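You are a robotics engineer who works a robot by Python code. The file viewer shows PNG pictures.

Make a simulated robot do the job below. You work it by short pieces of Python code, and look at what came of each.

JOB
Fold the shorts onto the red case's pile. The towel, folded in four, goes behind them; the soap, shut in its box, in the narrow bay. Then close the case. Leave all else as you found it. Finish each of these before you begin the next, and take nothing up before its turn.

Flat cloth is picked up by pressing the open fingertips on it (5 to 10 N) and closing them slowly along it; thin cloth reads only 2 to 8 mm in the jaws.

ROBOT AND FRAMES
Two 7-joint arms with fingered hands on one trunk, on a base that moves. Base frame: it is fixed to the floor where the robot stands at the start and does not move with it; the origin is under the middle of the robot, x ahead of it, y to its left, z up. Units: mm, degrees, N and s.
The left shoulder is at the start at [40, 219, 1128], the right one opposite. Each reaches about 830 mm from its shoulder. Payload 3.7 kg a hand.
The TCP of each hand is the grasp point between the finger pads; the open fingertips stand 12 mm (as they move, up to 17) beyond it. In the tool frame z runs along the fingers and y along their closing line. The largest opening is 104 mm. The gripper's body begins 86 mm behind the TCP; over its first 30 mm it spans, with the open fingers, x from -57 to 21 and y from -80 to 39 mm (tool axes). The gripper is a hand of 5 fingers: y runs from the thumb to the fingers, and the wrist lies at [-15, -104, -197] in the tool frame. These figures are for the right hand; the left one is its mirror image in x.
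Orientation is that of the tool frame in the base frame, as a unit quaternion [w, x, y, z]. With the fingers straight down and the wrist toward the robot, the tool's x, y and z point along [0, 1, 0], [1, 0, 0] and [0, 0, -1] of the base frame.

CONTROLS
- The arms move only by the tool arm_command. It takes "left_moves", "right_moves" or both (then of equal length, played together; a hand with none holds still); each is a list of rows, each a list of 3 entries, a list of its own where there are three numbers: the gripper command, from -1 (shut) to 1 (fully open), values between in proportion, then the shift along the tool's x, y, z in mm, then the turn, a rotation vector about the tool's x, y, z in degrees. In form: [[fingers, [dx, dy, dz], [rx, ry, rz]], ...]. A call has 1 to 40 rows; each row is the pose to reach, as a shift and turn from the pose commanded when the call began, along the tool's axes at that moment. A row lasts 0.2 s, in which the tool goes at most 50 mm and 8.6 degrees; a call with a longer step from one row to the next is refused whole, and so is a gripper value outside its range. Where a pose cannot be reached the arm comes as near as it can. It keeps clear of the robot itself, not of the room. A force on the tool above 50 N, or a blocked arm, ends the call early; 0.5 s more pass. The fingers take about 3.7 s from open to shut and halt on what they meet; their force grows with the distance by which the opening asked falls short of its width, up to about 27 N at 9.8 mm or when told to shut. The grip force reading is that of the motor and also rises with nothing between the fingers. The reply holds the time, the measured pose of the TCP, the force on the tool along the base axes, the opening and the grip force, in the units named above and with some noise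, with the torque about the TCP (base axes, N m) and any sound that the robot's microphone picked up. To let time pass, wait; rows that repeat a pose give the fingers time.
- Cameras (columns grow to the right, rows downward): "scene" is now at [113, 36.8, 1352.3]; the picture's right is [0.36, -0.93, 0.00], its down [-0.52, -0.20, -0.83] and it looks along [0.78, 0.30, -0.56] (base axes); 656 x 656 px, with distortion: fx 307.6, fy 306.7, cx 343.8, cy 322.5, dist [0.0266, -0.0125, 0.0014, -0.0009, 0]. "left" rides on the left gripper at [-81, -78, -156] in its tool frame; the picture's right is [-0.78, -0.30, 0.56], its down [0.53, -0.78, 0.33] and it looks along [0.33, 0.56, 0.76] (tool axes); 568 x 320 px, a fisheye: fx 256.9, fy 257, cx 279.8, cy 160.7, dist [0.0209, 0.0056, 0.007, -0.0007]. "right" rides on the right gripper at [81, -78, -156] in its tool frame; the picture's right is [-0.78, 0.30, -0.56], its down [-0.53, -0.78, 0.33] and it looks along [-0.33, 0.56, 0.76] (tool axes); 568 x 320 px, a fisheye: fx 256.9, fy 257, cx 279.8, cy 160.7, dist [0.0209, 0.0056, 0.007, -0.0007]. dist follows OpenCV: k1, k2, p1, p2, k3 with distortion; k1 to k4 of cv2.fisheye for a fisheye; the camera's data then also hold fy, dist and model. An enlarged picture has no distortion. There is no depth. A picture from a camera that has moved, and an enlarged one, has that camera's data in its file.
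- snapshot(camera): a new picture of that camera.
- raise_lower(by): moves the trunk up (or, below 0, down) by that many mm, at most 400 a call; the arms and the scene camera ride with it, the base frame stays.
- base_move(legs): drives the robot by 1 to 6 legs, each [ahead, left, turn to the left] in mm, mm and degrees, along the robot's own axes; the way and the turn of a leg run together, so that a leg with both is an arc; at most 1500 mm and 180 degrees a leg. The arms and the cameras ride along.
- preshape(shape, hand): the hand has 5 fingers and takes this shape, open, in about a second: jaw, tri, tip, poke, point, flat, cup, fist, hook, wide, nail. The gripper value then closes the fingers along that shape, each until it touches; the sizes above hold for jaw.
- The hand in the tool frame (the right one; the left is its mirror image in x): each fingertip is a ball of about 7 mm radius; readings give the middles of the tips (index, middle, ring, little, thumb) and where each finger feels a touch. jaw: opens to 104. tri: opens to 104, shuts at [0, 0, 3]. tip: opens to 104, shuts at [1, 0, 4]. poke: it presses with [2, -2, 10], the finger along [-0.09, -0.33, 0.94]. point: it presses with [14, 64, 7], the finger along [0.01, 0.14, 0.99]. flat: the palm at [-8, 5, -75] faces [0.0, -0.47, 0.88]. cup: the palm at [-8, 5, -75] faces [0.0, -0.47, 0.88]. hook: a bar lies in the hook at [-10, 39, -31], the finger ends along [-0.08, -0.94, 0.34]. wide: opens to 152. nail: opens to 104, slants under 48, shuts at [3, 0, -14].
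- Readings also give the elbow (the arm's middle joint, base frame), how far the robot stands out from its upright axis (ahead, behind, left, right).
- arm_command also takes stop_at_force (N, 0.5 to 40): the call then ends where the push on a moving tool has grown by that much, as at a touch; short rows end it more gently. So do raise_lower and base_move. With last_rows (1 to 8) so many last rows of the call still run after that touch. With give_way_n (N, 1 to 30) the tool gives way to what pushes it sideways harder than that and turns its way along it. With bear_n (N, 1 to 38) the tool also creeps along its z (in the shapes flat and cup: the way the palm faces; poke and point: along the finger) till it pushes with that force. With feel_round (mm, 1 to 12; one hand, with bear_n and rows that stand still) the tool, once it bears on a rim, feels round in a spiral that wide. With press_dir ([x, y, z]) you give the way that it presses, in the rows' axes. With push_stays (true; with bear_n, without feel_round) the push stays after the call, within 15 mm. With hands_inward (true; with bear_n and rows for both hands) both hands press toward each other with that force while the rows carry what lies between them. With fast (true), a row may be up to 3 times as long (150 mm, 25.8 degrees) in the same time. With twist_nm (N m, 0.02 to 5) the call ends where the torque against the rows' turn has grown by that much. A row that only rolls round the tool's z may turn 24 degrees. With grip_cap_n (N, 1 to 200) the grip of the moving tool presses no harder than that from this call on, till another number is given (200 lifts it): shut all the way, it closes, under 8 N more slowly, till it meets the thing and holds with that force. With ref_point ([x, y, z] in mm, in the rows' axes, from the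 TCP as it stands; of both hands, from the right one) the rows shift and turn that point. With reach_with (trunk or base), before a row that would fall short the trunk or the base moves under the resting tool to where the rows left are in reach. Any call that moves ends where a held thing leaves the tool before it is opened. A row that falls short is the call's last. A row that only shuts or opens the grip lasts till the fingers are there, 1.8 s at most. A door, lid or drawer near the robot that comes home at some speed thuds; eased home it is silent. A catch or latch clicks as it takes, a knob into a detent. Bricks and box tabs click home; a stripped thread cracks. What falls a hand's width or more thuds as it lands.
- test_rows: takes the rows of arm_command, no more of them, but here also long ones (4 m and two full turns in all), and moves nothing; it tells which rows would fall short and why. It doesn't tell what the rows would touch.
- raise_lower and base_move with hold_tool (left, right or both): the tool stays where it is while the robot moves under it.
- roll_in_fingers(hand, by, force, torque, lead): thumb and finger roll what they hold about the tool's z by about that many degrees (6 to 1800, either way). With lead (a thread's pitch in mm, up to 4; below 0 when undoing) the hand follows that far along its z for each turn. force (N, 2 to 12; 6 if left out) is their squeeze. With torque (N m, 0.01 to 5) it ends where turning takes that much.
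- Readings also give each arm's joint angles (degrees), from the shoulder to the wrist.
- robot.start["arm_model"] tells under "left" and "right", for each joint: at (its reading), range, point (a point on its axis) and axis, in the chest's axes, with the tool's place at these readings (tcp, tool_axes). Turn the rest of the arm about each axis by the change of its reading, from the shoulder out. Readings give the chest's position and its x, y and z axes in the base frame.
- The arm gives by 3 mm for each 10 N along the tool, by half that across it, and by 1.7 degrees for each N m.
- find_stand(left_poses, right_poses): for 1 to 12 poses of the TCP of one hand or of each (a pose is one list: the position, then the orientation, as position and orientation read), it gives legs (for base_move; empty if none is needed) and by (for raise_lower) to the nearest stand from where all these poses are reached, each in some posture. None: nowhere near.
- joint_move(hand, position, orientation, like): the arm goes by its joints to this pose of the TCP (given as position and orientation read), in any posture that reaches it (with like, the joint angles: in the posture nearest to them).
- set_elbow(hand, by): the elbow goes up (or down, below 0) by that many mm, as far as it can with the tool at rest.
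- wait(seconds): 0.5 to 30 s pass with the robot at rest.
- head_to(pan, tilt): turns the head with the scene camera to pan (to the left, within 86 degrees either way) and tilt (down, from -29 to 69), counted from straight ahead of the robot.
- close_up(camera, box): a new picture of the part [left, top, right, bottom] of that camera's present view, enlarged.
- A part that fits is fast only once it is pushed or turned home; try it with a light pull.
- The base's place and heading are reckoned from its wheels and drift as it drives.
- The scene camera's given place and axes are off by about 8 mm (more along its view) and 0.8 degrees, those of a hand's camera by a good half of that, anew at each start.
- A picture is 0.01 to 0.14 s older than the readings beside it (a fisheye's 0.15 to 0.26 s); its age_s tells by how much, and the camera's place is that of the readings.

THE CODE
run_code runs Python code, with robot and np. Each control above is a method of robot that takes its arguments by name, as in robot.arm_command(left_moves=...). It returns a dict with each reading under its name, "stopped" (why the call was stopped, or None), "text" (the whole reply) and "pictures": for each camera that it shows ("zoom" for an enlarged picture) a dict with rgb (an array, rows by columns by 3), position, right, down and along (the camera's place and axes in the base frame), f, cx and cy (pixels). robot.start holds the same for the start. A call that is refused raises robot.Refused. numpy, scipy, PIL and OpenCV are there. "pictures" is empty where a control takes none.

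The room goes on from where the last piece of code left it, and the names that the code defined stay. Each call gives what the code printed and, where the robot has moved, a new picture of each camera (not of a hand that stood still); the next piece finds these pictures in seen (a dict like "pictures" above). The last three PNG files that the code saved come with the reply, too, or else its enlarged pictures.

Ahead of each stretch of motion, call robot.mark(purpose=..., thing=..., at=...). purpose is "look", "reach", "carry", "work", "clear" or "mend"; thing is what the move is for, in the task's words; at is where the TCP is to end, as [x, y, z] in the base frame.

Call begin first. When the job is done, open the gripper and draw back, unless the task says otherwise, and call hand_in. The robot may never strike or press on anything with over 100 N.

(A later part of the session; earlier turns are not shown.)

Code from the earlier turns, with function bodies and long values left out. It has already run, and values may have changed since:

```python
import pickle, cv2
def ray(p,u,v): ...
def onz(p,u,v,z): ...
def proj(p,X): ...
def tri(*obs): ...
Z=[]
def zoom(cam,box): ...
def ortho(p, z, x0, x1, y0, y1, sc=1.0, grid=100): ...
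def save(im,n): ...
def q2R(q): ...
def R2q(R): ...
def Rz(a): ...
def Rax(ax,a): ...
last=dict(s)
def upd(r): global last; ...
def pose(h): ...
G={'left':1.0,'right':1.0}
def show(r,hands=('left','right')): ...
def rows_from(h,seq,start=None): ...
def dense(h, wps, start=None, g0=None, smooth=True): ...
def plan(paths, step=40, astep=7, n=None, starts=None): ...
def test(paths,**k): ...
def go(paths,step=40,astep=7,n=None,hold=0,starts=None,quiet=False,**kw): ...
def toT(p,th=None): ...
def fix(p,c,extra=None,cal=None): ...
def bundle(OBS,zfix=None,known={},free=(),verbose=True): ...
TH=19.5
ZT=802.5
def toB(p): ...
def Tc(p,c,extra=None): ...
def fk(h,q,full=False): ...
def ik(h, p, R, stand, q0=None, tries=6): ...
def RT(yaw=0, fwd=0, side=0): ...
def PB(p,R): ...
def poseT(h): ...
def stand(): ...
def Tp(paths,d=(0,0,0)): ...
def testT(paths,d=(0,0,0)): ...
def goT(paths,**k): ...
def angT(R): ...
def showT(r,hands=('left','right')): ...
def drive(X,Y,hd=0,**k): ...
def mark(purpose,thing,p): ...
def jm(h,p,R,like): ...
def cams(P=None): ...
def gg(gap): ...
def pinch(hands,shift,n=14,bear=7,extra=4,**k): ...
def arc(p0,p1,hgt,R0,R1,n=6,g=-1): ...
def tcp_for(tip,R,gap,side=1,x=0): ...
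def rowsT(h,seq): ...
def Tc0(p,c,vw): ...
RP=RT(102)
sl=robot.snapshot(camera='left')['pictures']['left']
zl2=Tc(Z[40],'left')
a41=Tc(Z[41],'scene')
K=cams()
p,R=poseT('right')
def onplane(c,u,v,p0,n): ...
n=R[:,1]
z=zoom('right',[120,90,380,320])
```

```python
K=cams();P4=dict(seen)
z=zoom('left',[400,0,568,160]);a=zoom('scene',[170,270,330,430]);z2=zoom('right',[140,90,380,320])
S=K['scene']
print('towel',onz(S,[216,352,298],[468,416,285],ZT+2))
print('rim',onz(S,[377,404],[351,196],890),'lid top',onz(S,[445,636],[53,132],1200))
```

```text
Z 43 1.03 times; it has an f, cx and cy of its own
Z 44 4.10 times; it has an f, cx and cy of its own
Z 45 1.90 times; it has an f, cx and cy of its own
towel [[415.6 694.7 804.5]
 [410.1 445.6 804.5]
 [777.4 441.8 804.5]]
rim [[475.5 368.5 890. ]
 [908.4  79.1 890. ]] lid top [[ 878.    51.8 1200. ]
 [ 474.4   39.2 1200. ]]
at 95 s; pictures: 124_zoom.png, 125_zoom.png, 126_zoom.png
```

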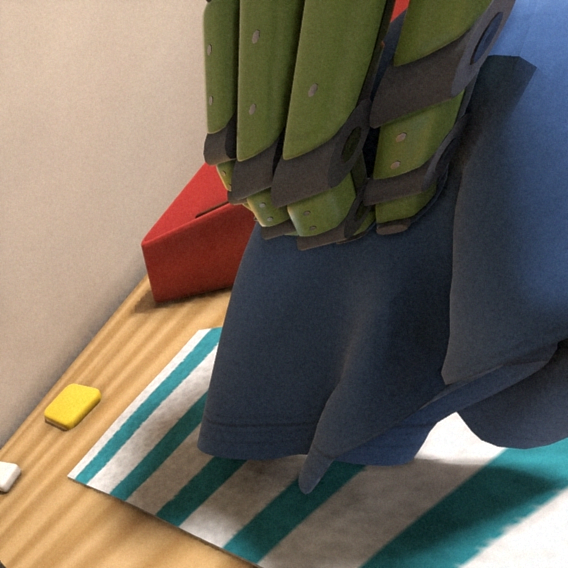

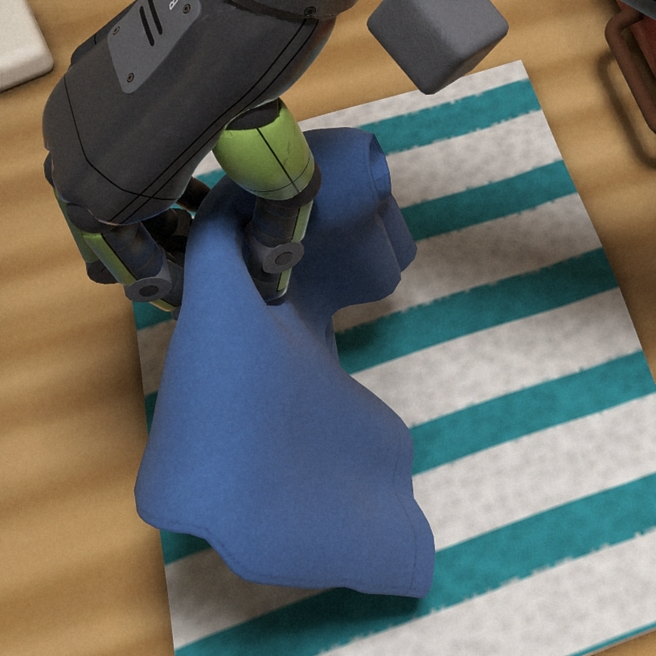

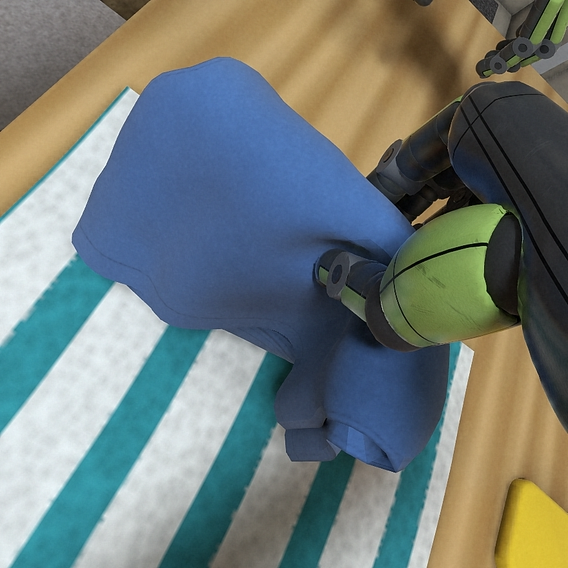

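```python
A=Tc(Z[44],'scene');B=Tc(Z[45],'right');L=Tc(Z[43],'left');p,R=poseT('right')
for nm,o in dict(ridge_out=[(A,145,515),(B,222,58)],ridge_in=[(A,373,135),(B,400,470)],hem_out=[(A,430,597),(B,73,240)],hem_in=[(A,416,252),(B,290,459)],notch=[(A,246,580),(B,130,108)]).items():
    X,e=tri(*o);print(nm,X,e,'tool',R.T@(X-p))
n=R[:,1]
for off in(0,20): print('waist',[R.T@(onplane(L,u,v,p+n*off,n)-p) for u,v in((198,450),(418,462),(305,492))])
print(last['right_fingertips'])
```

```text
ridge_out [456.7 645.2 972.6] [0.7, 0.7] tool [77.1 49.5 -0.1]
ridge_in [ 542.4  535.4 1032.6] [2.9, 2.9] tool [  2.1 -68.3 -59.3]
hem_out [451.3 581.5 843.3] [6.7, 6.7] tool [ 88.2 -12.4 129.8]
hem_in [593.  539.7 893.9] [4.5, 4.5] tool [-48.9 -67.6  79.3]
notch [440.1 625.1 933.1] [1.7, 1.7] tool [95.4 31.3 39.6]
waist [array([-110.9,    0. ,  167.3]), array([ 27.1,  -0. , 153.6]), array([-22.6,  -0. , 204.9])]
waist [array([-93.4,  20. , 141. ]), array([ 30.9,  20. , 128.7]), array([-13.9,  20. , 174.8])]
[[2.1, 12.9, 3.7], [-11.3, 10.8, 4.0], [-27.6, 6.2, -0.5], [-42.1, 6.5, -11.7], [0.9, -4.4, 0.8]]
at 95 s; pictures: none, as the robot has not moved
```

```python
w1=[([560,560,1040],RT(80,6),-1),([610,430,1068],RT(52,10),-1),([655,280,1062],RT(28,10),-1),([676,206,1010],RT(20,4),-1)]
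w2=[([676,204,966],RT(20,4),-1),([640,204,952],RT(20,16),-1),([595,204,925],RT(20,31),-1),([560,204,892],RT(20,42),-1)]
testT({'right':w1+w2+[([505,204,955],RT(20,42),-1)]})
st=stand();q=last['right_joint angles']
for p,R,g in w1+w2:
    e,q,el=ik('right',p,R,st,q0=q);print(e,q,el)
```

```text
every row is in reach
0.0 [ 68.  26. -51. 108.  79. -84. -10.] [ 438.  226. 1080.]
0.0 [ 69.  47. -47. 113.  75. -78.   3.] [ 379.  130. 1106.]
0.0 [ 64.  63. -44. 105.  74. -70.   6.] [ 310.   77. 1119.]
0.0 [ 61.  64. -46.  92.  76. -67.   1.] [ 301.   74. 1114.]
0.0 [ 56.  65. -47.  92.  75. -61.   0.] [ 293.   72. 1103.]
0.0 [ 44.  79. -49. 108.  67. -37.  11.] [ 224.   45. 1129.]
0.0 [ 38.  91. -65. 119. -13. -16.  86.] [ 176.   36. 1170.]
0.0 [ 29.  91. -75. 119. -69. -35. 132.] [ 171.   35. 1168.]
at 97 s; pictures: scene
```

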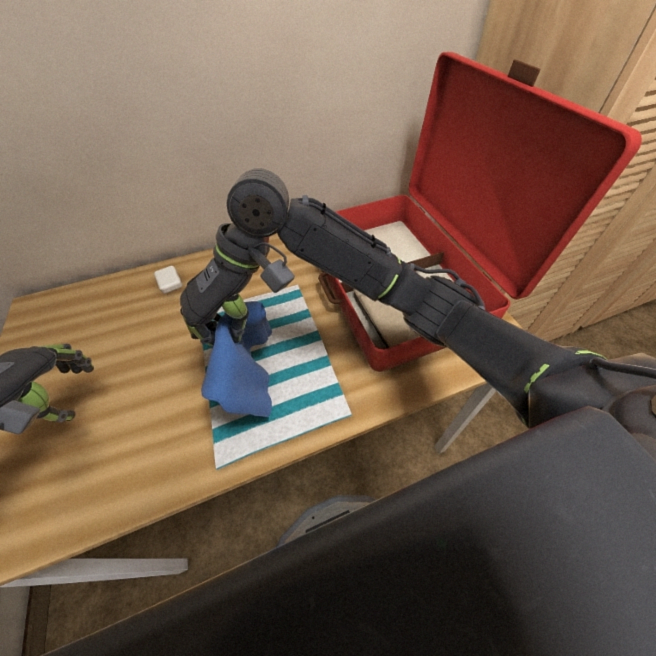

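```python
mark('carry','shorts',[668,240,1050])
r=goT({'right':w1[:2]+[([655,300,1064],RT(30,10),-1),([668,240,1050],RT(22,7),-1)]},step=30,astep=5,grip_cap_n=12)
a=zoom('scene',[300,150,540,390])
```

```text
t 100.9 stopped: None
right [ 668.2  239.9 1050.4] rot [-1.3 -7.3 22. ] F [ 0.2 -0.2 -0.7] gap 4.4 gf 12.2 elb [ 347.9  125.  1048.1] j [ 51.  47. -17. 102.  59. -90.   2.]
   right joints allow a turn about the tool's z of: [190.0, -110.0]
stand [ 125.8  574.1   -0.3 1175.3]
Z 46 2.74 times; it has an f, cx and cy of its own
at 101 s; pictures: scene, right, 130_zoom.png
```

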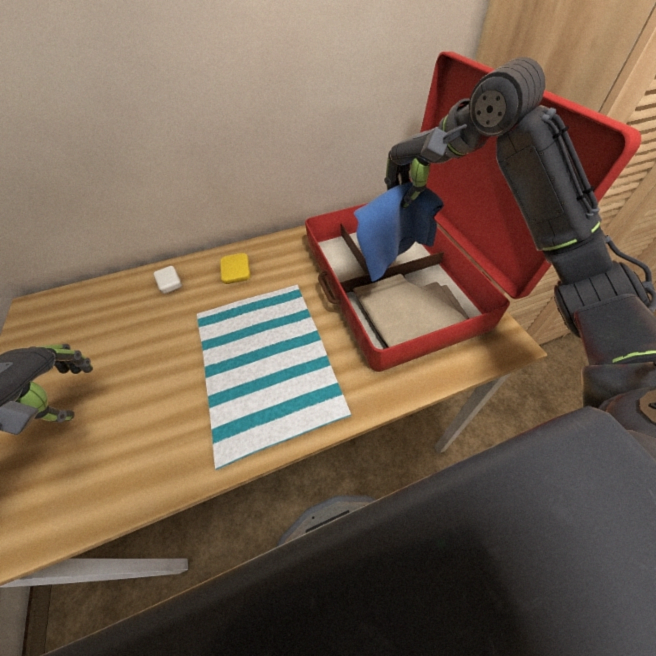

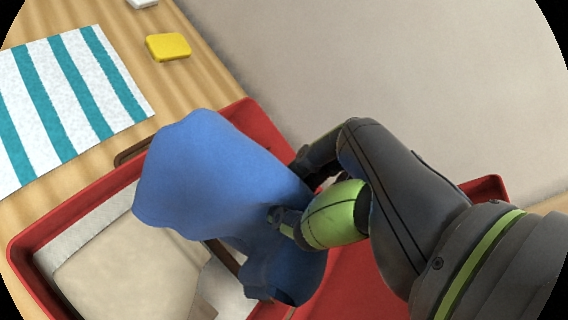

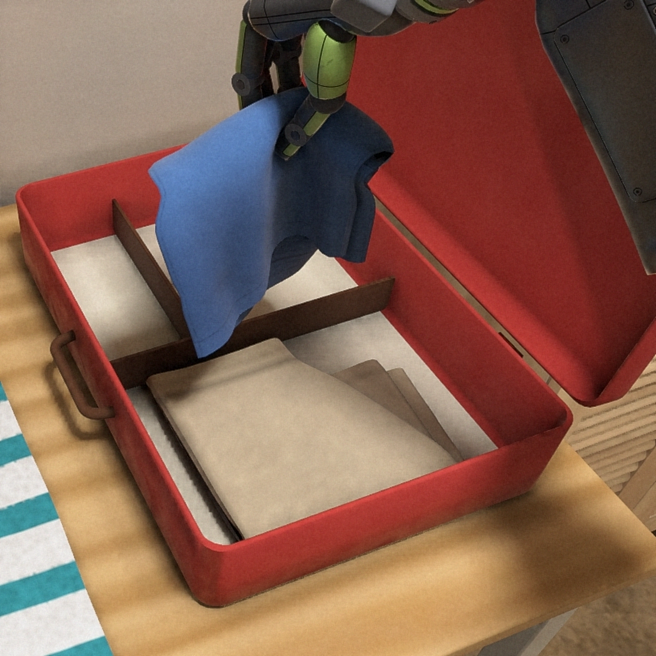

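```python
K=cams();A=Tc(Z[46],'scene');B=K['right'];p,R=poseT('right')
for nm,o in dict(hem_out=[(A,199,357),(B,132,210)],ridge_out=[(A,149,170),(B,205,109)],ridge_in=[(A,392,152),(B,298,306)],hem_in=[(A,365,262),(B,247,296)],rimnl=[(A,207,545),(B,9,250)],pile=[(A,277,338),(B,211,258)],rimfl=[(A,18,190),(B,249,97)]).items():
    X,e=tri(*o);print(nm,X,e,'rel',X-p)
print('pile corners',onz(A,[146,277,245],[379,338,540],832),'divider',onz(A,[110,393],[362,278],846),'rim',onz(A,[215,570],[549,420],890))
```

```text
hem_out [616.2 315.2 920.1] [2.4, 2.4] rel [ -52.    75.3 -130.3]
ridge_out [ 668.9  332.  1050.5] [1.5, 1.5] rel [ 0.7 92.1  0.1]
ridge_in [ 622.7  177.7 1048.4] [1.6, 1.6] rel [-45.5 -62.2  -2. ]
hem_in [644.  161.5 936.5] [3.8, 3.8] rel [ -24.2  -78.4 -113.9]
rimnl [484.1 366.7 881.5] [0.6, 0.6] rel [-184.1  126.8 -168.9]
pile [687.5 198.9 830.6] [1.6, 1.6] rel [  19.3  -41.  -219.8]
rimfl [906.8 367.2 896.4] [2.5, 2.5] rel [ 238.6  127.3 -154. ]
pile corners [[685.2 327.  832. ]
 [685.2 198.6 832. ]
 [503.6 322.4 832. ]] divider [[703.8 353.  846. ]
 [700.9  70.7 846. ]] rim [[474.3 365.4 890. ]
 [474.2  76.6 890. ]]
at 101 s; pictures: none, as the robot has not moved
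```

```python
w2=[([700,215,1010],RT(19,3),-1),([708,210,972],RT(18,3),-1),([680,210,955],RT(18,10),-1),([640,210,940],RT(18,20),-1),([597,210,917],RT(18,32),-1),([566,210,895],RT(18,42),-1)]
mark('carry','shorts',w2[-1][0])
r=goT({'right':w2},step=17,astep=4)
a=zoom('scene',[320,200,540,400])
```

```text
t 105.1 stopped: None
right [566.4 210.6 895.8] rot [ -6.4 -41.4  17.5] F [ 1.3 -1.4  0.5] gap 4.4 gf 11.8 elb [ 75.  151.8 946.3] j [-26.  38.  17. 124.  47. -24. -18.]
   right joints allow a turn about the tool's z of: [40.0, -30.0]
stand [ 125.7  574.1   -0.3 1176.3]
Z 47 3.00 times; it has an f, cx and cy of its own
at 105 s; pictures: scene, right, 133_zoom.png
```

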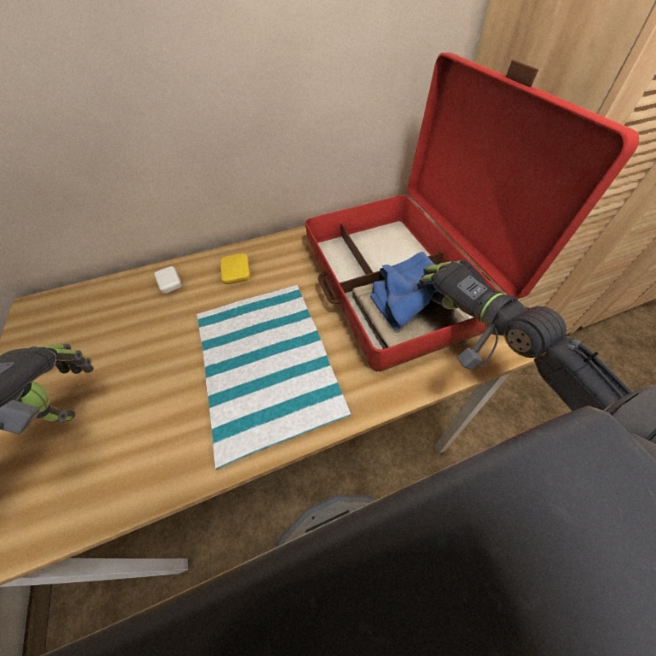

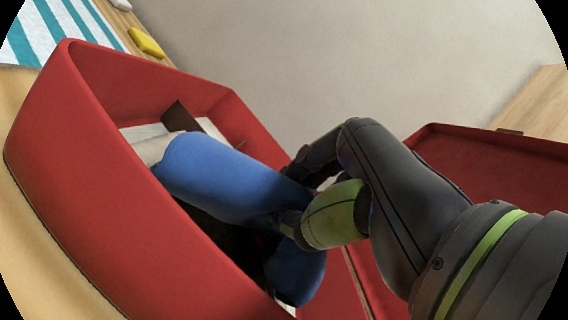

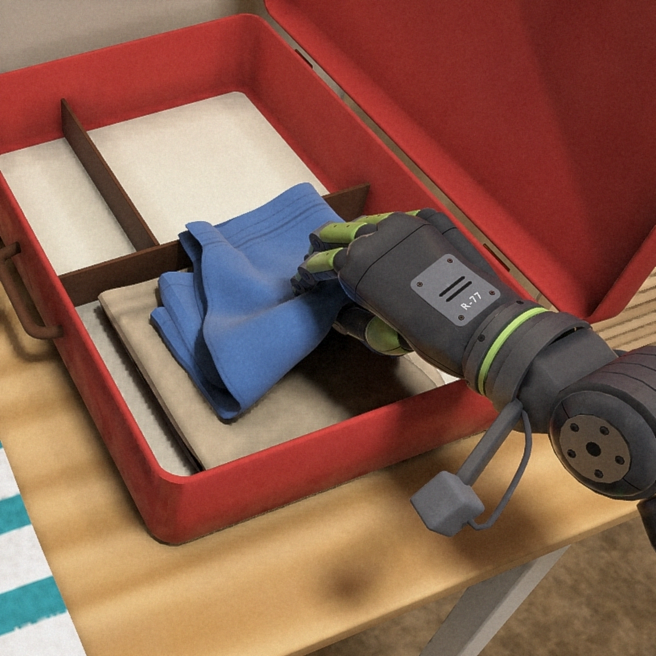

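```python
K=cams();A=Tc(Z[47],'scene');B=K['right']
save(ortho(A,848,440,800,40,400,2,grid=50),'o1.png')
print(tri((A,228,420),(B,152,170)))
print(poseT('right'),last['right_fingertips'],last['text'])
z=zoom('right',[130,110,400,320]);save(z['rgb'],'z1.png')
```

```text
(array([525.7, 294.2, 857.1]), [5.4, 5.4])
(array([566.4, 210.6, 895.8]), array([[-0.2,  0.7,  0.7],
       [ 0.9,  0.3,  0. ],
       [-0.2,  0.6, -0.7]])) [[6.1, 13.0, 4.4], [-11.4, 11.0, 5.8], [-28.0, 6.3, 0.7], [-42.1, 6.5, -11.7], [0.5, -5.8, 2.5]] t: 105.1
left_position: [256.9, 997.5, 929.5]
left_orientation: [0.038, 0.681, 0.728, 0.075]
left_contact_force: [0.2, 0.3, -0.2]
left_ft_torque: [-0.03, 0.01, -0.03]
left_finger_gap: 59.5
left_gripper_force: 0.0
left_shape: jaw
left_fingertips: [[-5.9, 36.6, 4.0], [11.0, 36.0, 4.4], [28.1, 36.9, 0.1], [43.1, 38.9, -12.4], [1.2, -38.4, 2.7]]
left_joint angles: [7.2, 63.4, -8.5, 124.9, 49.7, -60.9, 22.2]
left_elbow: [-167.1, 1080.2, 1033.1]
right_position: [463.6, 387.6, 895.8]
right_orientation: [0.248, 0.411, 0.839, 0.256]
right_contact_force: [1.7, -0.9, 0.5]
right_ft_torque: [-0.04, 0.21, 0.22]
right_finger_gap: 4.4
right_gripper_force: 11.8
right_shape: jaw
right_fingertips: [[6.1, 13.0, 4.4], [-11.4, 11.0, 5.8], [-28.0, 6.3, 0.7], [-42.1, 6.5, -11.7], [0.5, -5.8, 2.5]]
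right_joint angles: [-25.9, 38.4, 17.3, 124.3, 47.0, -23.5, -18.0]
right_elbow: [20.0, 168.1, 946.3]
right joints allow a turn about the tool's z of: [40.0, -30.0]
trunk travel left (down, up): [-410.0, 61.0]
robot x, y, heading: [-73.1, 583.1, 19.2]
stands out: [510.0, 340.0, 560.0, 510.0]
chest position: [-63.4, 557.3, 1176.3]
chest axes: [[0.943, 0.3328, -0.0011], [-0.3327, 0.9428, 0.0224], [0.0085, -0.0207, 0.9997]]
head pan, tilt: [-22.0, 52.0]
Z 48 1.66 times; it has an f, cx and cy of its own
at 105 s; pictures: o1.png, z1.png
```

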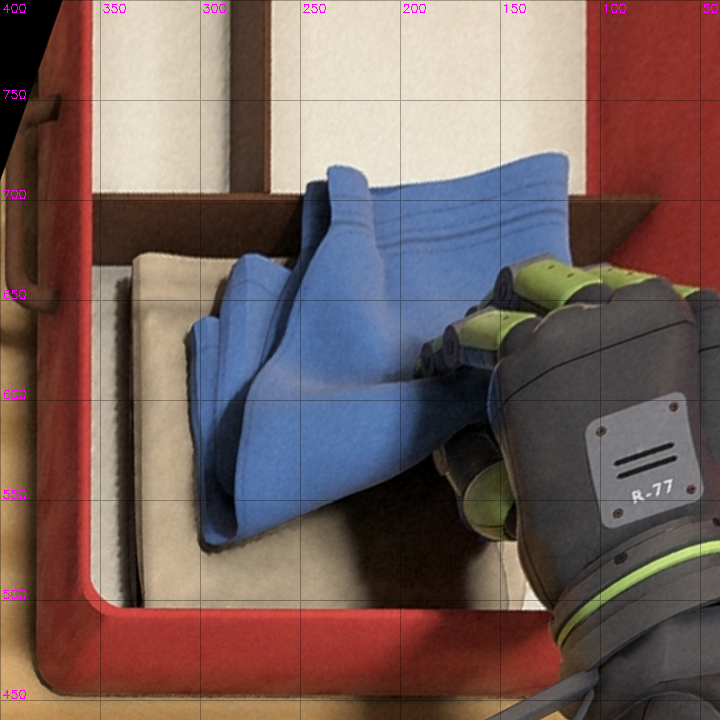

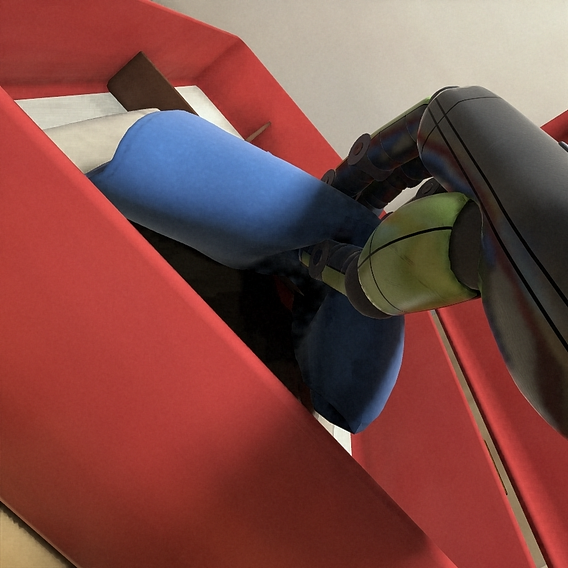

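```python
mark('carry','shorts',[543,217,896])
r=goT({'right':[([543,217,896],RT(11,40),-1)]},step=7,astep=2)
a=zoom('scene',[320,200,540,400]);save(a['rgb'],'z1.png');save(ortho(Tc(a,'scene'),848,440,800,40,400,2,grid=50),'o1.png')
```

```text
t 106.5 stopped: None
right [542.8 215.5 895.6] rot [ -3.8 -39.9  10.3] F [ 1.4 -1.2 -0.1] gap 4.4 gf 11.8 elb [ 53.1 195.6 921.9] j [-28.  28.  21. 130.  40. -30. -13.]
   right joints allow a turn about the tool's z of: [30.0, -30.0]
stand [ 125.7  574.1   -0.3 1176.3]
Z 49 3.00 times; it has an f, cx and cy of its own
at 106 s; pictures: scene, right, z1.png, o1.png
```

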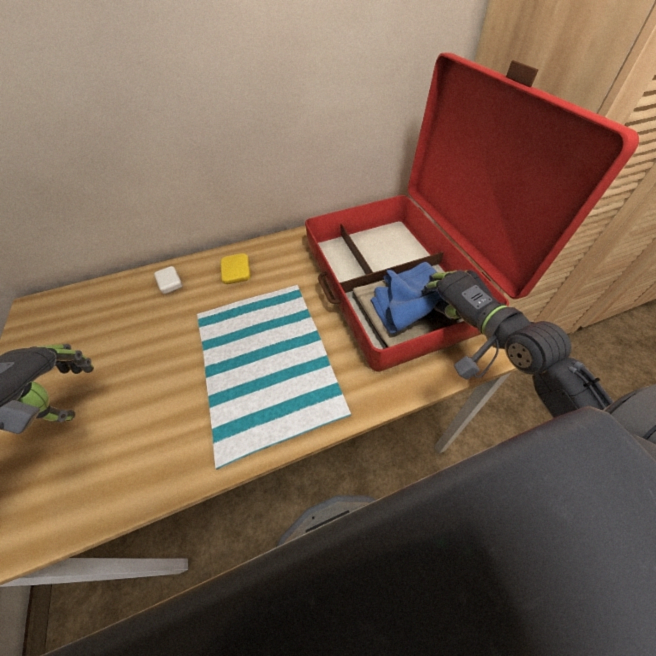

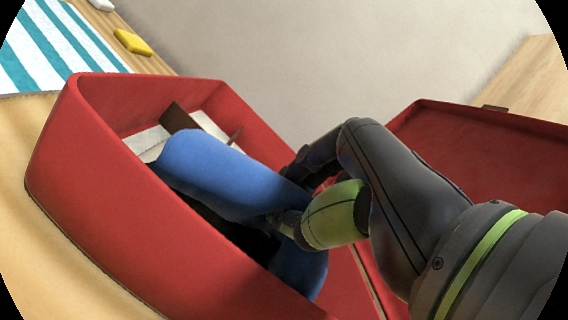

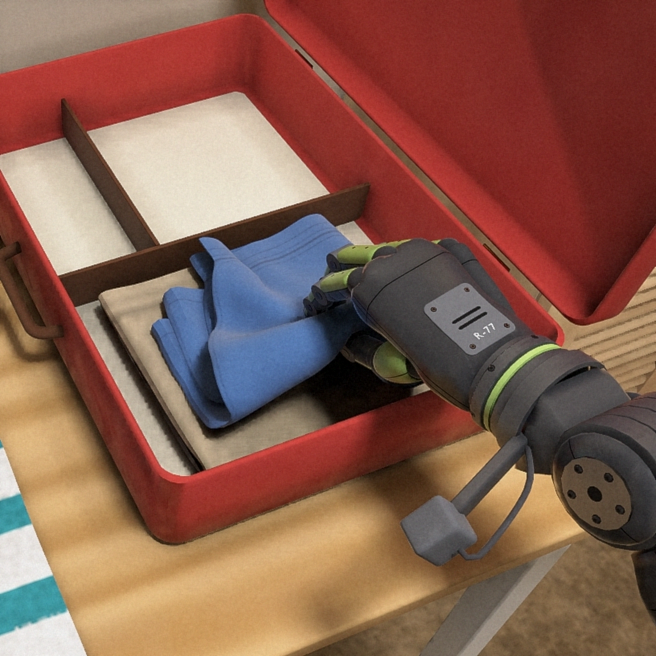

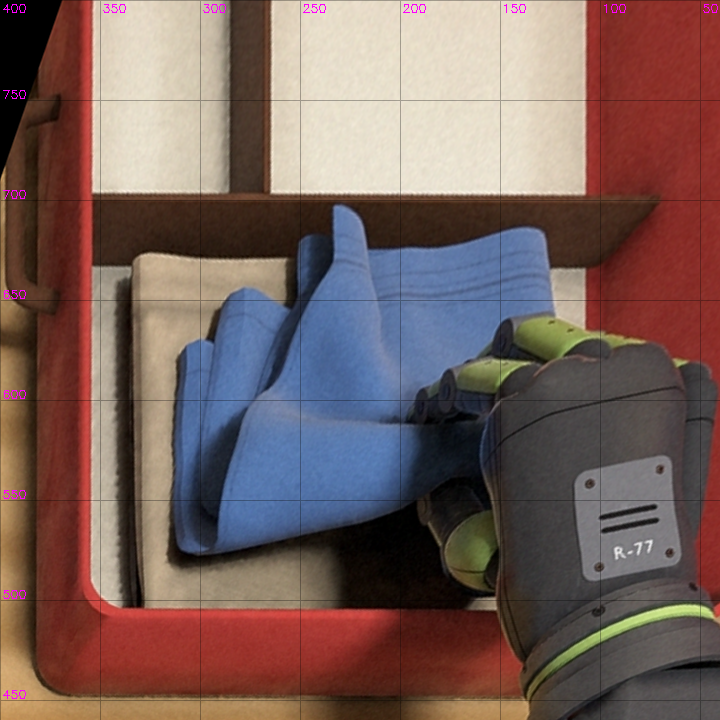

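```python
Rq=RT(11,40)
w=[([541,216,898],Rq,gg(26)),([520,216,916],Rq,gg(42)),([495,216,940],RT(11,38),gg(48)),([500,235,985],RT(11,25),gg(55))]
t=testT({'right':w})
if 'every row' in t['text']:
    mark('clear','shorts',w[-1][0])
    p,R=poseT('right')
    seq=[(p+(np.array(w[0][0])-p)*(i+1)/4,Rq,gg(26)) for i in range(4)]
    sq=plan(Tp({'right':w[1:]}),step=11,astep=4,starts={'right':(toB(w[0][0]),Rz(TH)@Rq)})
    G['right']=gg(26);sq=plan(Tp({'right':w[1:]}),step=11,astep=4,starts={'right':(toB(w[0][0]),Rz(TH)@Rq)})
    r=upd(robot.arm_command(right_moves=rowsT('right',seq)+rows_from('right',sq['right']),grip_cap_n=200));G['right']=w[-1][2];showT(r,('right',))
    a=zoom('scene',[320,200,540,400]);save(a['rgb'],'z1.png');save(ortho(Tc(a,'scene'),848,440,800,40,400,2,grid=50),'o1.png')
```

```text
every row is in reach
t 110.2 stopped: None
right [503.2 233.8 984.1] rot [ -1.6 -24.6  12. ] F [ 0.4 -0.6  0.5] gap 54.0 gf 0.0 elb [100.  105.7 985. ] j [-24.  49.  32. 146.  47. -63.  15.]
   right joints allow a turn about the tool's z of: [0.0, -260.0]
stand [ 125.7  574.1   -0.3 1175.8]
Z 50 3.00 times; it has an f, cx and cy of its own
at 110 s; pictures: scene, right, z1.png, o1.png
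```

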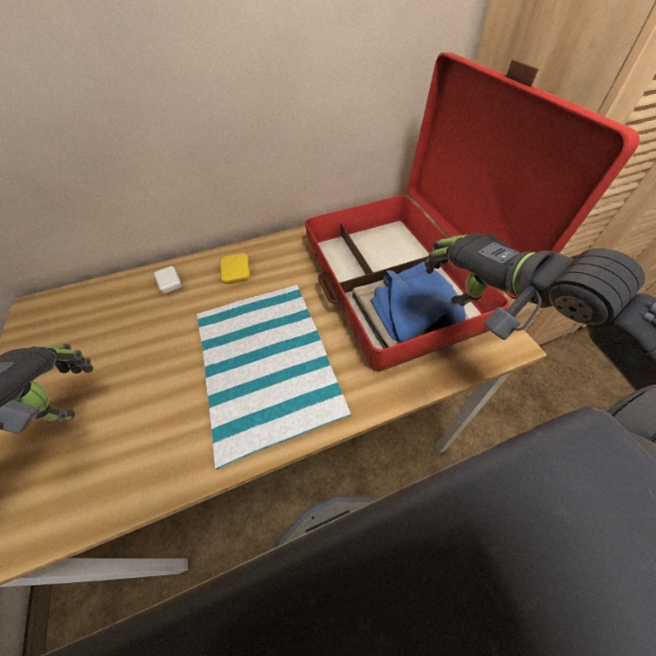

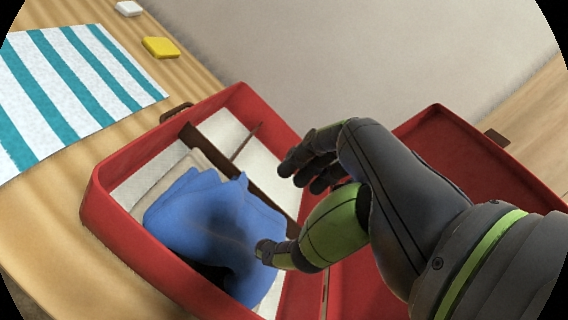

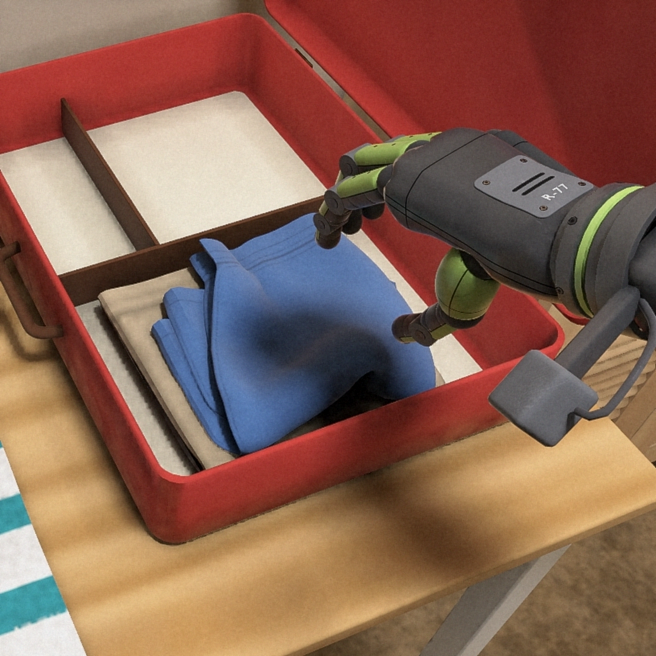

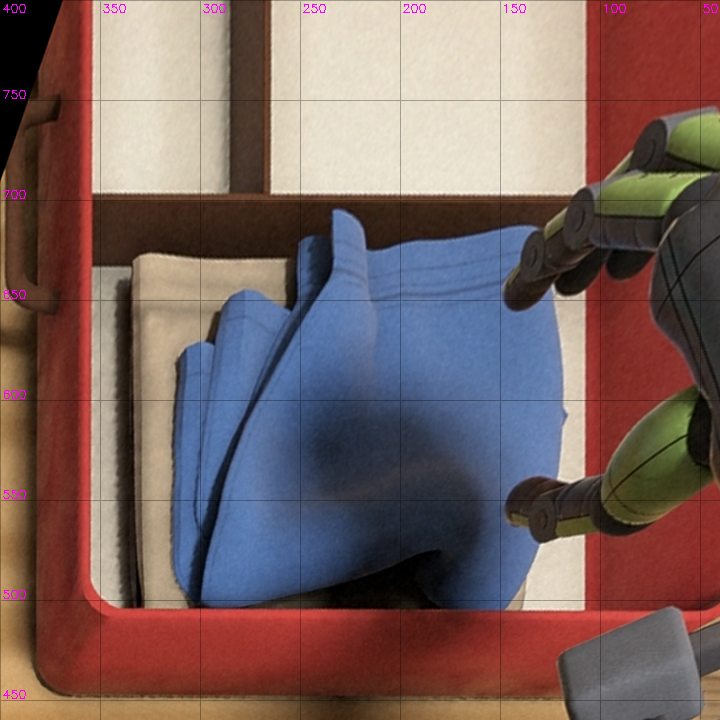

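```python
K=cams();A=Tc(Z[50],'scene')
z=zoom('right',[130,150,310,320]);B=Tc(z,'right');save(z['rgb'],'z1.png')
a=zoom('scene',[360,250,480,360]);save(a['rgb'],'z2.png')
```

```text
Z 51 2.48 times; it has an f, cx and cy of its own
Z 52 5.49 times; it has an f, cx and cy of its own
at 110 s; pictures: z1.png, z2.png
```

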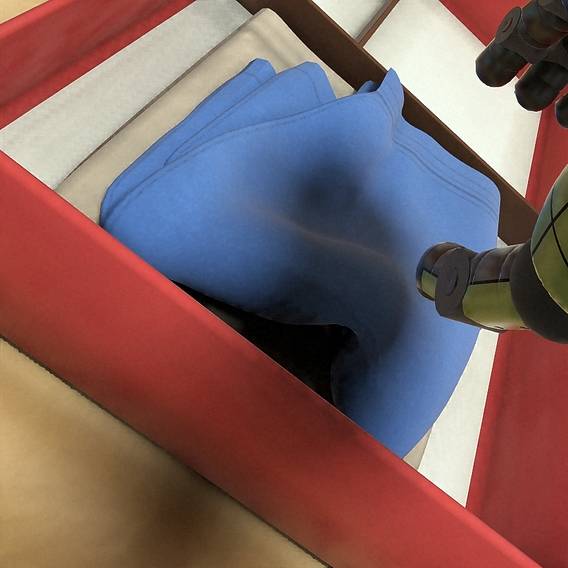

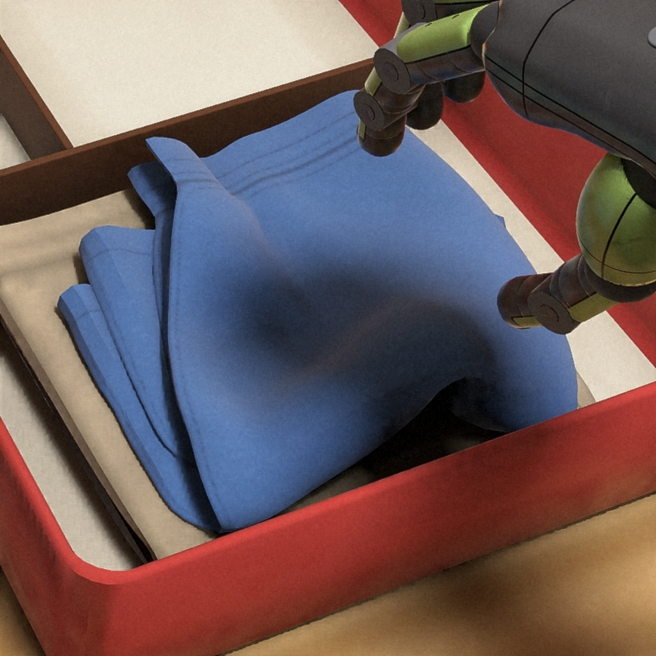

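```python
A=Tc(Z[52],'scene');B=Tc(Z[51],'right')
for nm,o in dict(archunder=[(A,463,379),(B,352,330)],archtop=[(A,440,305),(B,385,255)],corner=[(A,147,139),(B,391,69)],hem1=[(A,75,285),(B,257,59)],hem2=[(A,97,227),(B,305,62)],waistr=[(A,355,93),(B,497,185)],ridgeout=[(A,222,532),(B,101,222)]).items():
    print(nm,*tri(*o))
```

```text
archunder [491.8 216.2 903.9] [0.1, 0.1]
archtop [504.7 225.2 930.4] [2.2, 2.2]
corner [669.  248.5 876.2] [0.1, 0.1]
hem1 [614.9 306.6 863.2] [1.8, 1.8]
hem2 [637.  287.  865.9] [2.9, 2.9]
waistr [667.7 147.7 866.3] [0.5, 0.5]
ridgeout [494.7 304.  858.3] [2.6, 2.6]
at 110 s; pictures: none, as the robot has not moved
```

```python
RS=RT(8,4,-18)
w=[([524,200,950],RT(9,12,-10),gg(30)),([530,166,905],RS,gg(10)),([530,164,880],RS,gg(8))]
t=testT({'right':w+[([530,162,855],RS,0),([530,128,855],RS,0),([530,150,930],RS,0)]})
if 'every row' in t['text']:
    mark('work','shorts',w[-1][0])
    r=goT({'right':w},step=14,astep=4)
    p,R=poseT('right')
    r=goT({'right':[(p+[0,0,-32],RS,gg(8))]},step=3,stop_at_force=2.0)
    a=zoom('scene',[360,250,480,360]);z=zoom('right',[130,110,380,320])
```

```text
every row is in reach
t 113.6 stopped: None
right [525.9 166.8 882.9] rot [-18.8  -3.    7.4] F [-0.7 -0.4  0.2] gap 8.5 gf 0.1 elb [ 163.5   74.8 1021. ] j [ -8.  61.   2. 131.  30. -76.  21.]
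   right joints allow a turn about the tool's z of: [140.0, -220.0]
stand [ 125.7  574.1   -0.3 1175.7]
t 116.5 stopped: stopped in row 12 (right hand): the force on the tool changed by as much as was asked; the commanded pose now lies on the row's line, as far along as the tool got
right [526.  165.9 859.4] rot [-18.8  -2.8   8.1] F [ 0.1 -0.4  1.1] gap 8.7 gf 7.4 elb [ 156.5   80.5 1011.1] j [-10.  59.   0. 128.  28. -72.  20.]
   right joints allow a turn about the tool's z of: [150.0, -220.0]
   stopped in row 12 (right hand): the force on the tool changed by as much as was asked; the commanded pose now lies on the row's line, as far along as the tool got
stand [ 125.7  574.1   -0.3 1175.7]
Z 53 5.49 times; it has an f, cx and cy of its own
Z 54 1.80 times; it has an f, cx and cy of its own
at 116 s; pictures: scene, right, 148_zoom.png, 149_zoom.png
```

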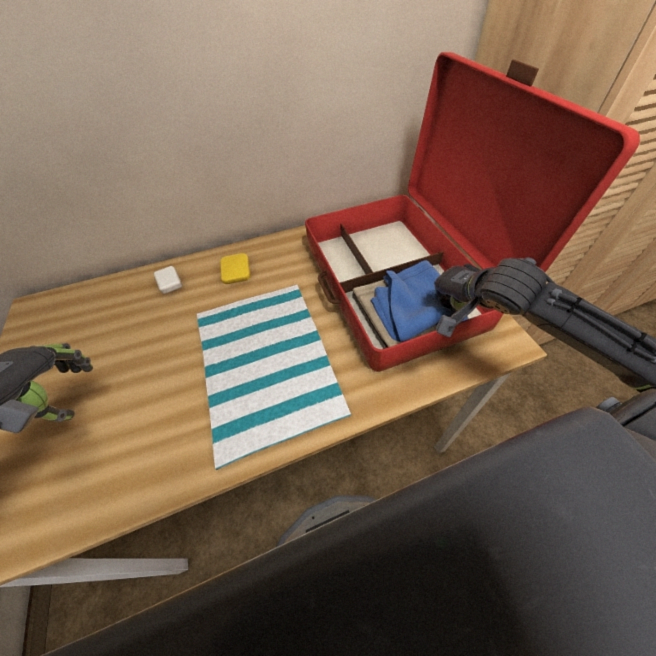

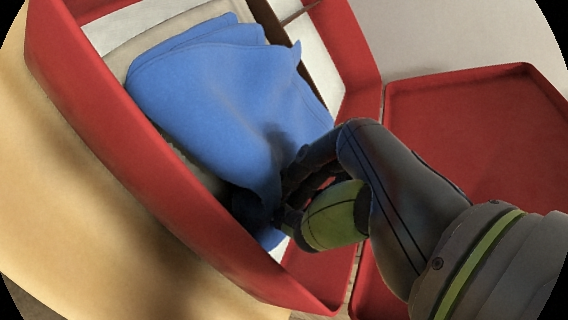

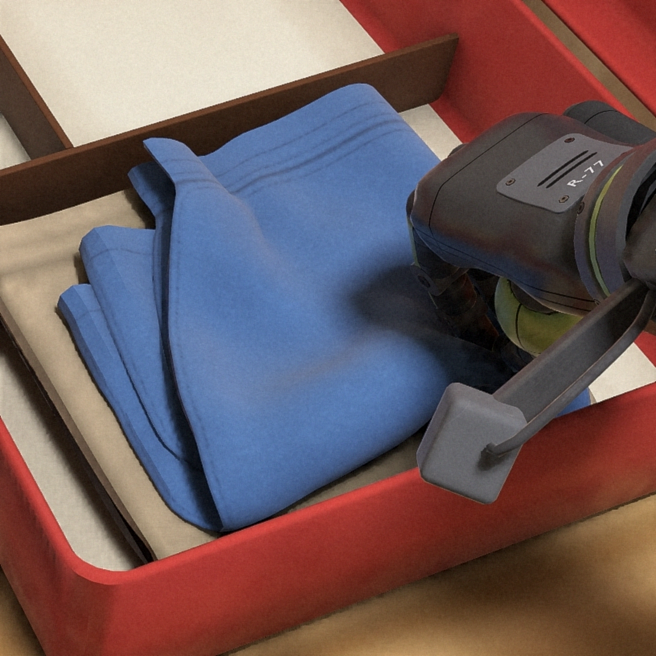

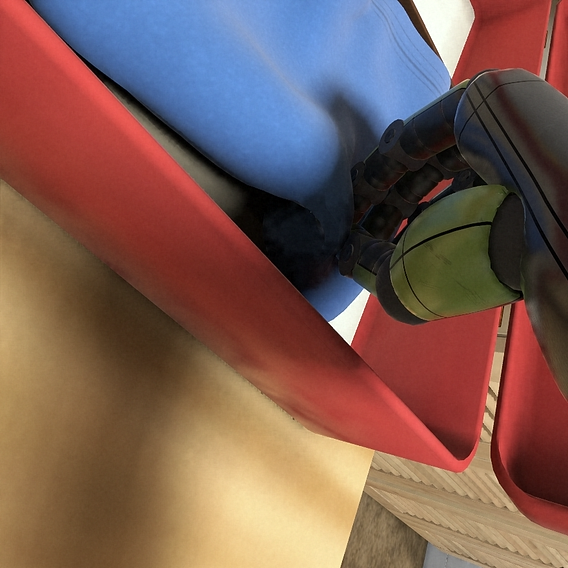

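```python
p,R=poseT('right')
mark('work','shorts',p+[2,-32,0])
seq=[(p+[0,0,-1],R,G['right'])]*2+[(p+np.array([2,-32,0])*(i+1)/8+[0,0,-1],R,G['right']) for i in range(8)]
r=upd(robot.arm_command(right_moves=rowsT('right',seq),bear_n=2.5));showT(r,('right',))
p,R=poseT('right')
r=goT({'right':[(p+[2,6,25],R,G['right']),([545,175,925],RT(8,4,-10),gg(30))]},step=20)
a=zoom('scene',[360,250,480,360]);z=zoom('right',[130,60,380,320])
```

```text
t 119.4 stopped: stopped in row 10 (right hand): the held thing left the tool; the commanded pose is now the measured one
right [527.7 132.3 857.5] rot [-18.5  -2.8   8. ] F [-0.8 -0.   0.3] gap 10.1 gf 0.1 elb [ 143.4   72.3 1025.9] j [-16.  62.   8. 124.  32. -66.  16.]
   right joints allow a turn about the tool's z of: [250.0, -210.0]
   stopped in row 10 (right hand): the held thing left the tool; the commanded pose is now the measured one
stand [ 125.7  574.1   -0.3 1175.7]
t 120.8 stopped: None
right [546.2 176.7 924.6] rot [-10.5  -3.2   8.4] F [-0.2 -0.2  0.1] gap 28.4 gf 0.0 elb [ 185.1   60.9 1050. ] j [  0.  67.   2. 127.  46. -74.  22.]
   right joints allow a turn about the tool's z of: [60.0, -200.0]
stand [ 125.8  574.1   -0.3 1175.7]
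Z 55 5.49 times; it has an f, cx and cy of its own
Z 56 1.74 times; it has an f, cx and cy of its own
at 121 s; pictures: scene, right, 153_zoom.png, 154_zoom.png
```

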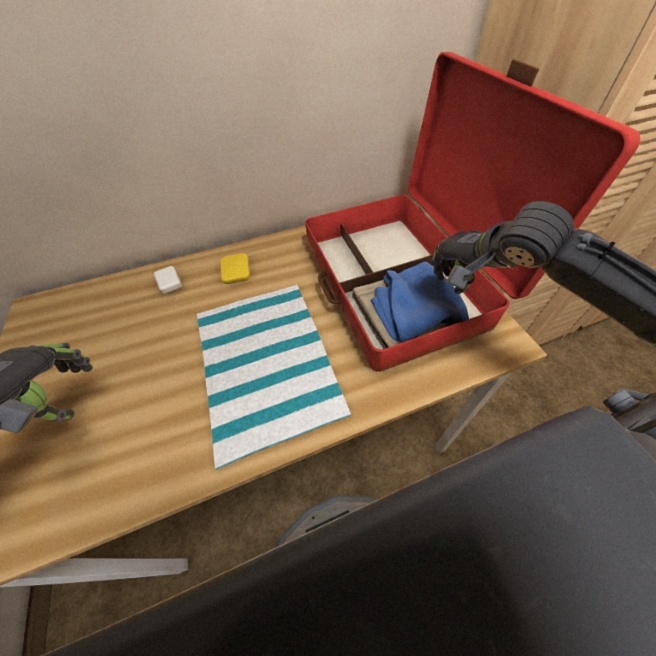

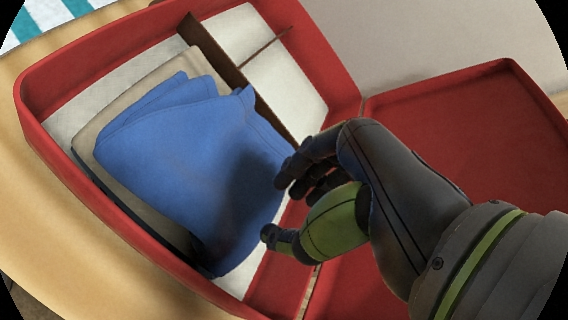

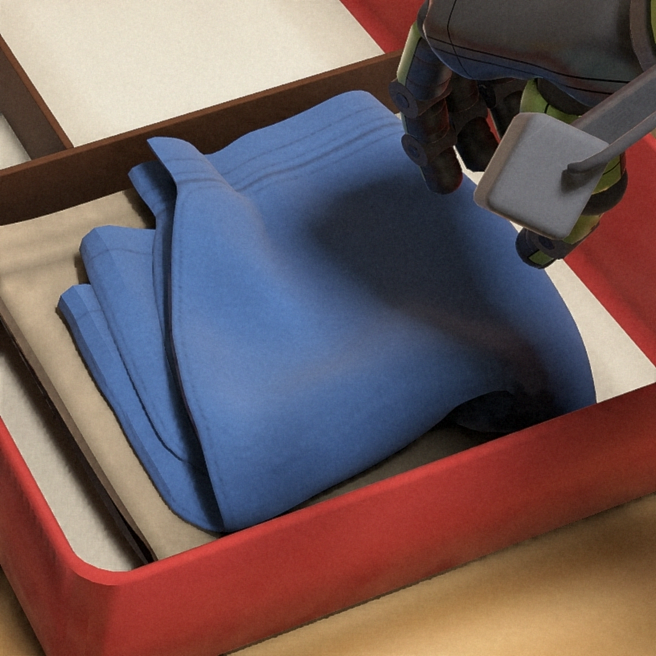

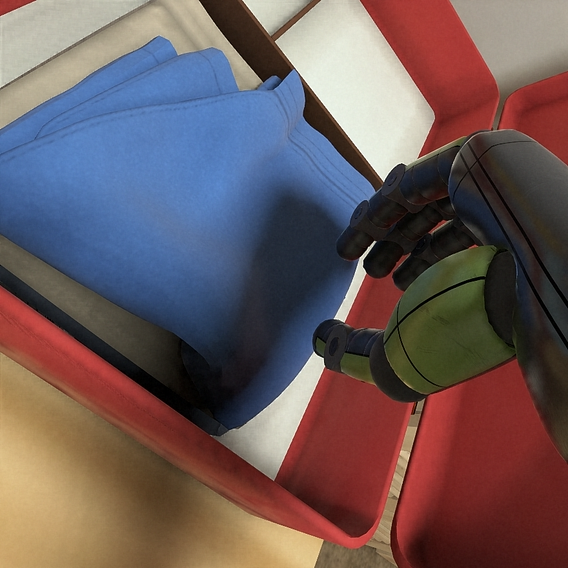

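```python
A=Tc(Z[55],'scene');B=Tc(Z[56],'right');K=cams()
for nm,o in dict(archunder=[(A,455,408),(B,182,340)],corner=[(A,149,139),(B,295,70)],hem1=[(A,75,285),(B,160,37)],hem2=[(A,97,227),(B,212,49)],div=[(A,32,161),(B,271,39)]).items():
    print(nm,*tri(*o))
save(np.hstack([ortho(A,850,460,730,70,370,2,grid=50),ortho(K['right'],850,460,730,70,370,2,grid=50)]),'o1.png')
z=zoom('right',[160,190,270,300]);im=(255*(z['rgb']/255.)**0.5).astype(np.uint8);save(im,'z1.png')
```

```text
archunder [506.8 201.7 863.1] [2.0, 2.0]
corner [665.6 249.8 880.9] [0.8, 0.8]
hem1 [614.9 306.9 867.5] [0.9, 0.9]
hem2 [635.5 287.5 871.1] [0.4, 0.4]
div [726.8 273.2 827.8] [4.5, 4.5]
Z 57 4.16 times; it has an f, cx and cy of its own
at 121 s; pictures: o1.png, z1.png
```

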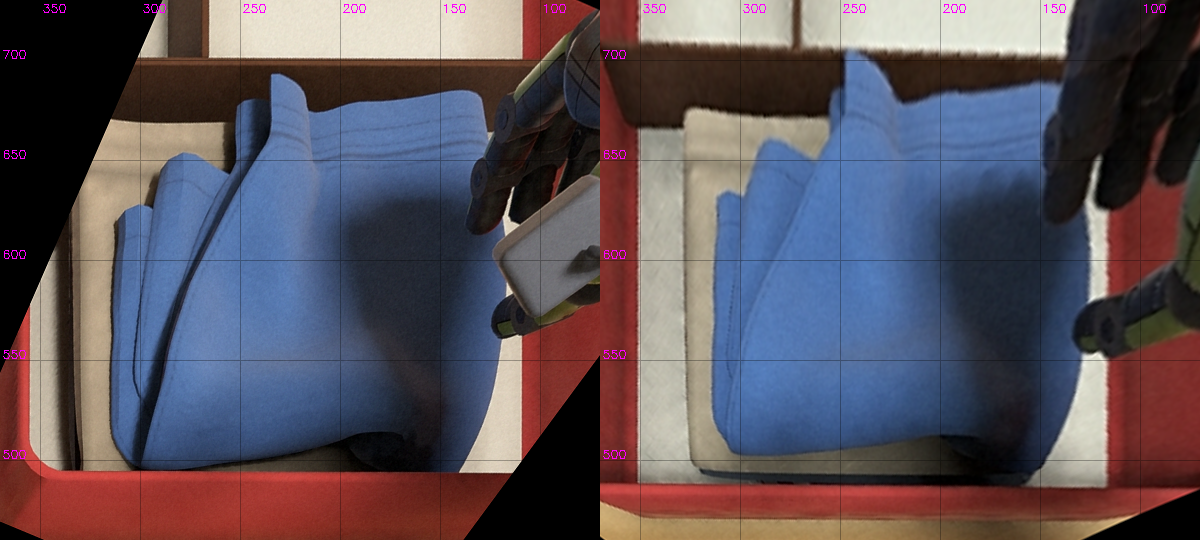

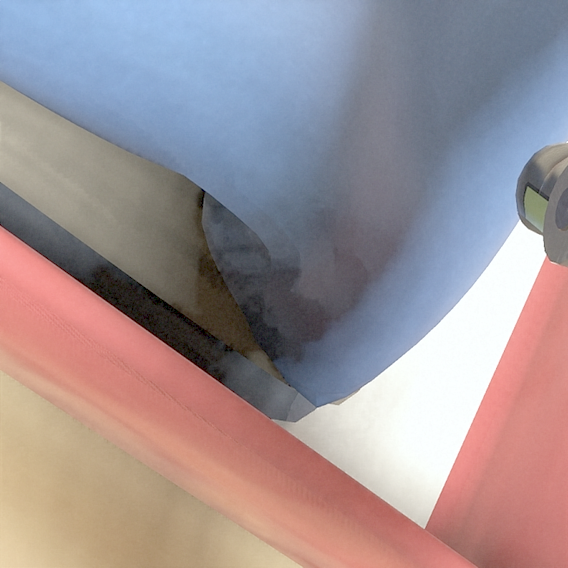

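```python
RS=RT(4,-6,-18)
w=[([526,150,900],RS,gg(16)),([521,149,872],RS,gg(14))]
t=testT({'right':w+[([521,148,852],RS,0),([521,122,850],RS,0),([530,150,930],RS,0)]})
if 'every row' in t['text']:
    mark('work','shorts',[521,122,852])
    r=goT({'right':w},step=12,astep=4)
    p,R=poseT('right')
    seq=[(p+[0,0,-min(15,3*(i+1))],R,G['right']) for i in range(8)]
    r=upd(robot.arm_command(right_moves=rowsT('right',seq),bear_n=3.5));showT(r,('right',))
    z=zoom('right',[160,130,360,320]);im=(255*(z['rgb']/255.)**0.6).astype(np.uint8);save(im,'z1.png')
```

```text
every row is in reach
t 122.7 stopped: None
right [520.5 148.2 871.6] rot [-17.6   6.3   2.9] F [-0.8 -0.   0. ] gap 16.2 gf 0.2 elb [ 187.5   65.1 1042. ] j [  1.  66.  -7. 125.  37. -81.  26.]
   right joints allow a turn about the tool's z of: [60.0, -210.0]
stand [ 125.7  574.1   -0.3 1175.7]
t 124.6 stopped: None
right [520.4 146.8 854.7] rot [-17.6   6.    2.9] F [-1.1  1.2  5.1] gap 13.3 gf 0.0 elb [ 182.2   68.3 1035. ] j [ -1.  65.  -7. 124.  34. -79.  25.]
   left_mean force: [0.1, 0.62, -0.06]
   right_mean force: [-0.92, 1.02, 5.18]
   right joints allow a turn about the tool's z of: [230.0, -210.0]
stand [ 125.8  574.1   -0.3 1175.5]
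Z 58 2.34 times; it has an f, cx and cy of its own
at 125 s; pictures: scene, right, z1.png
```

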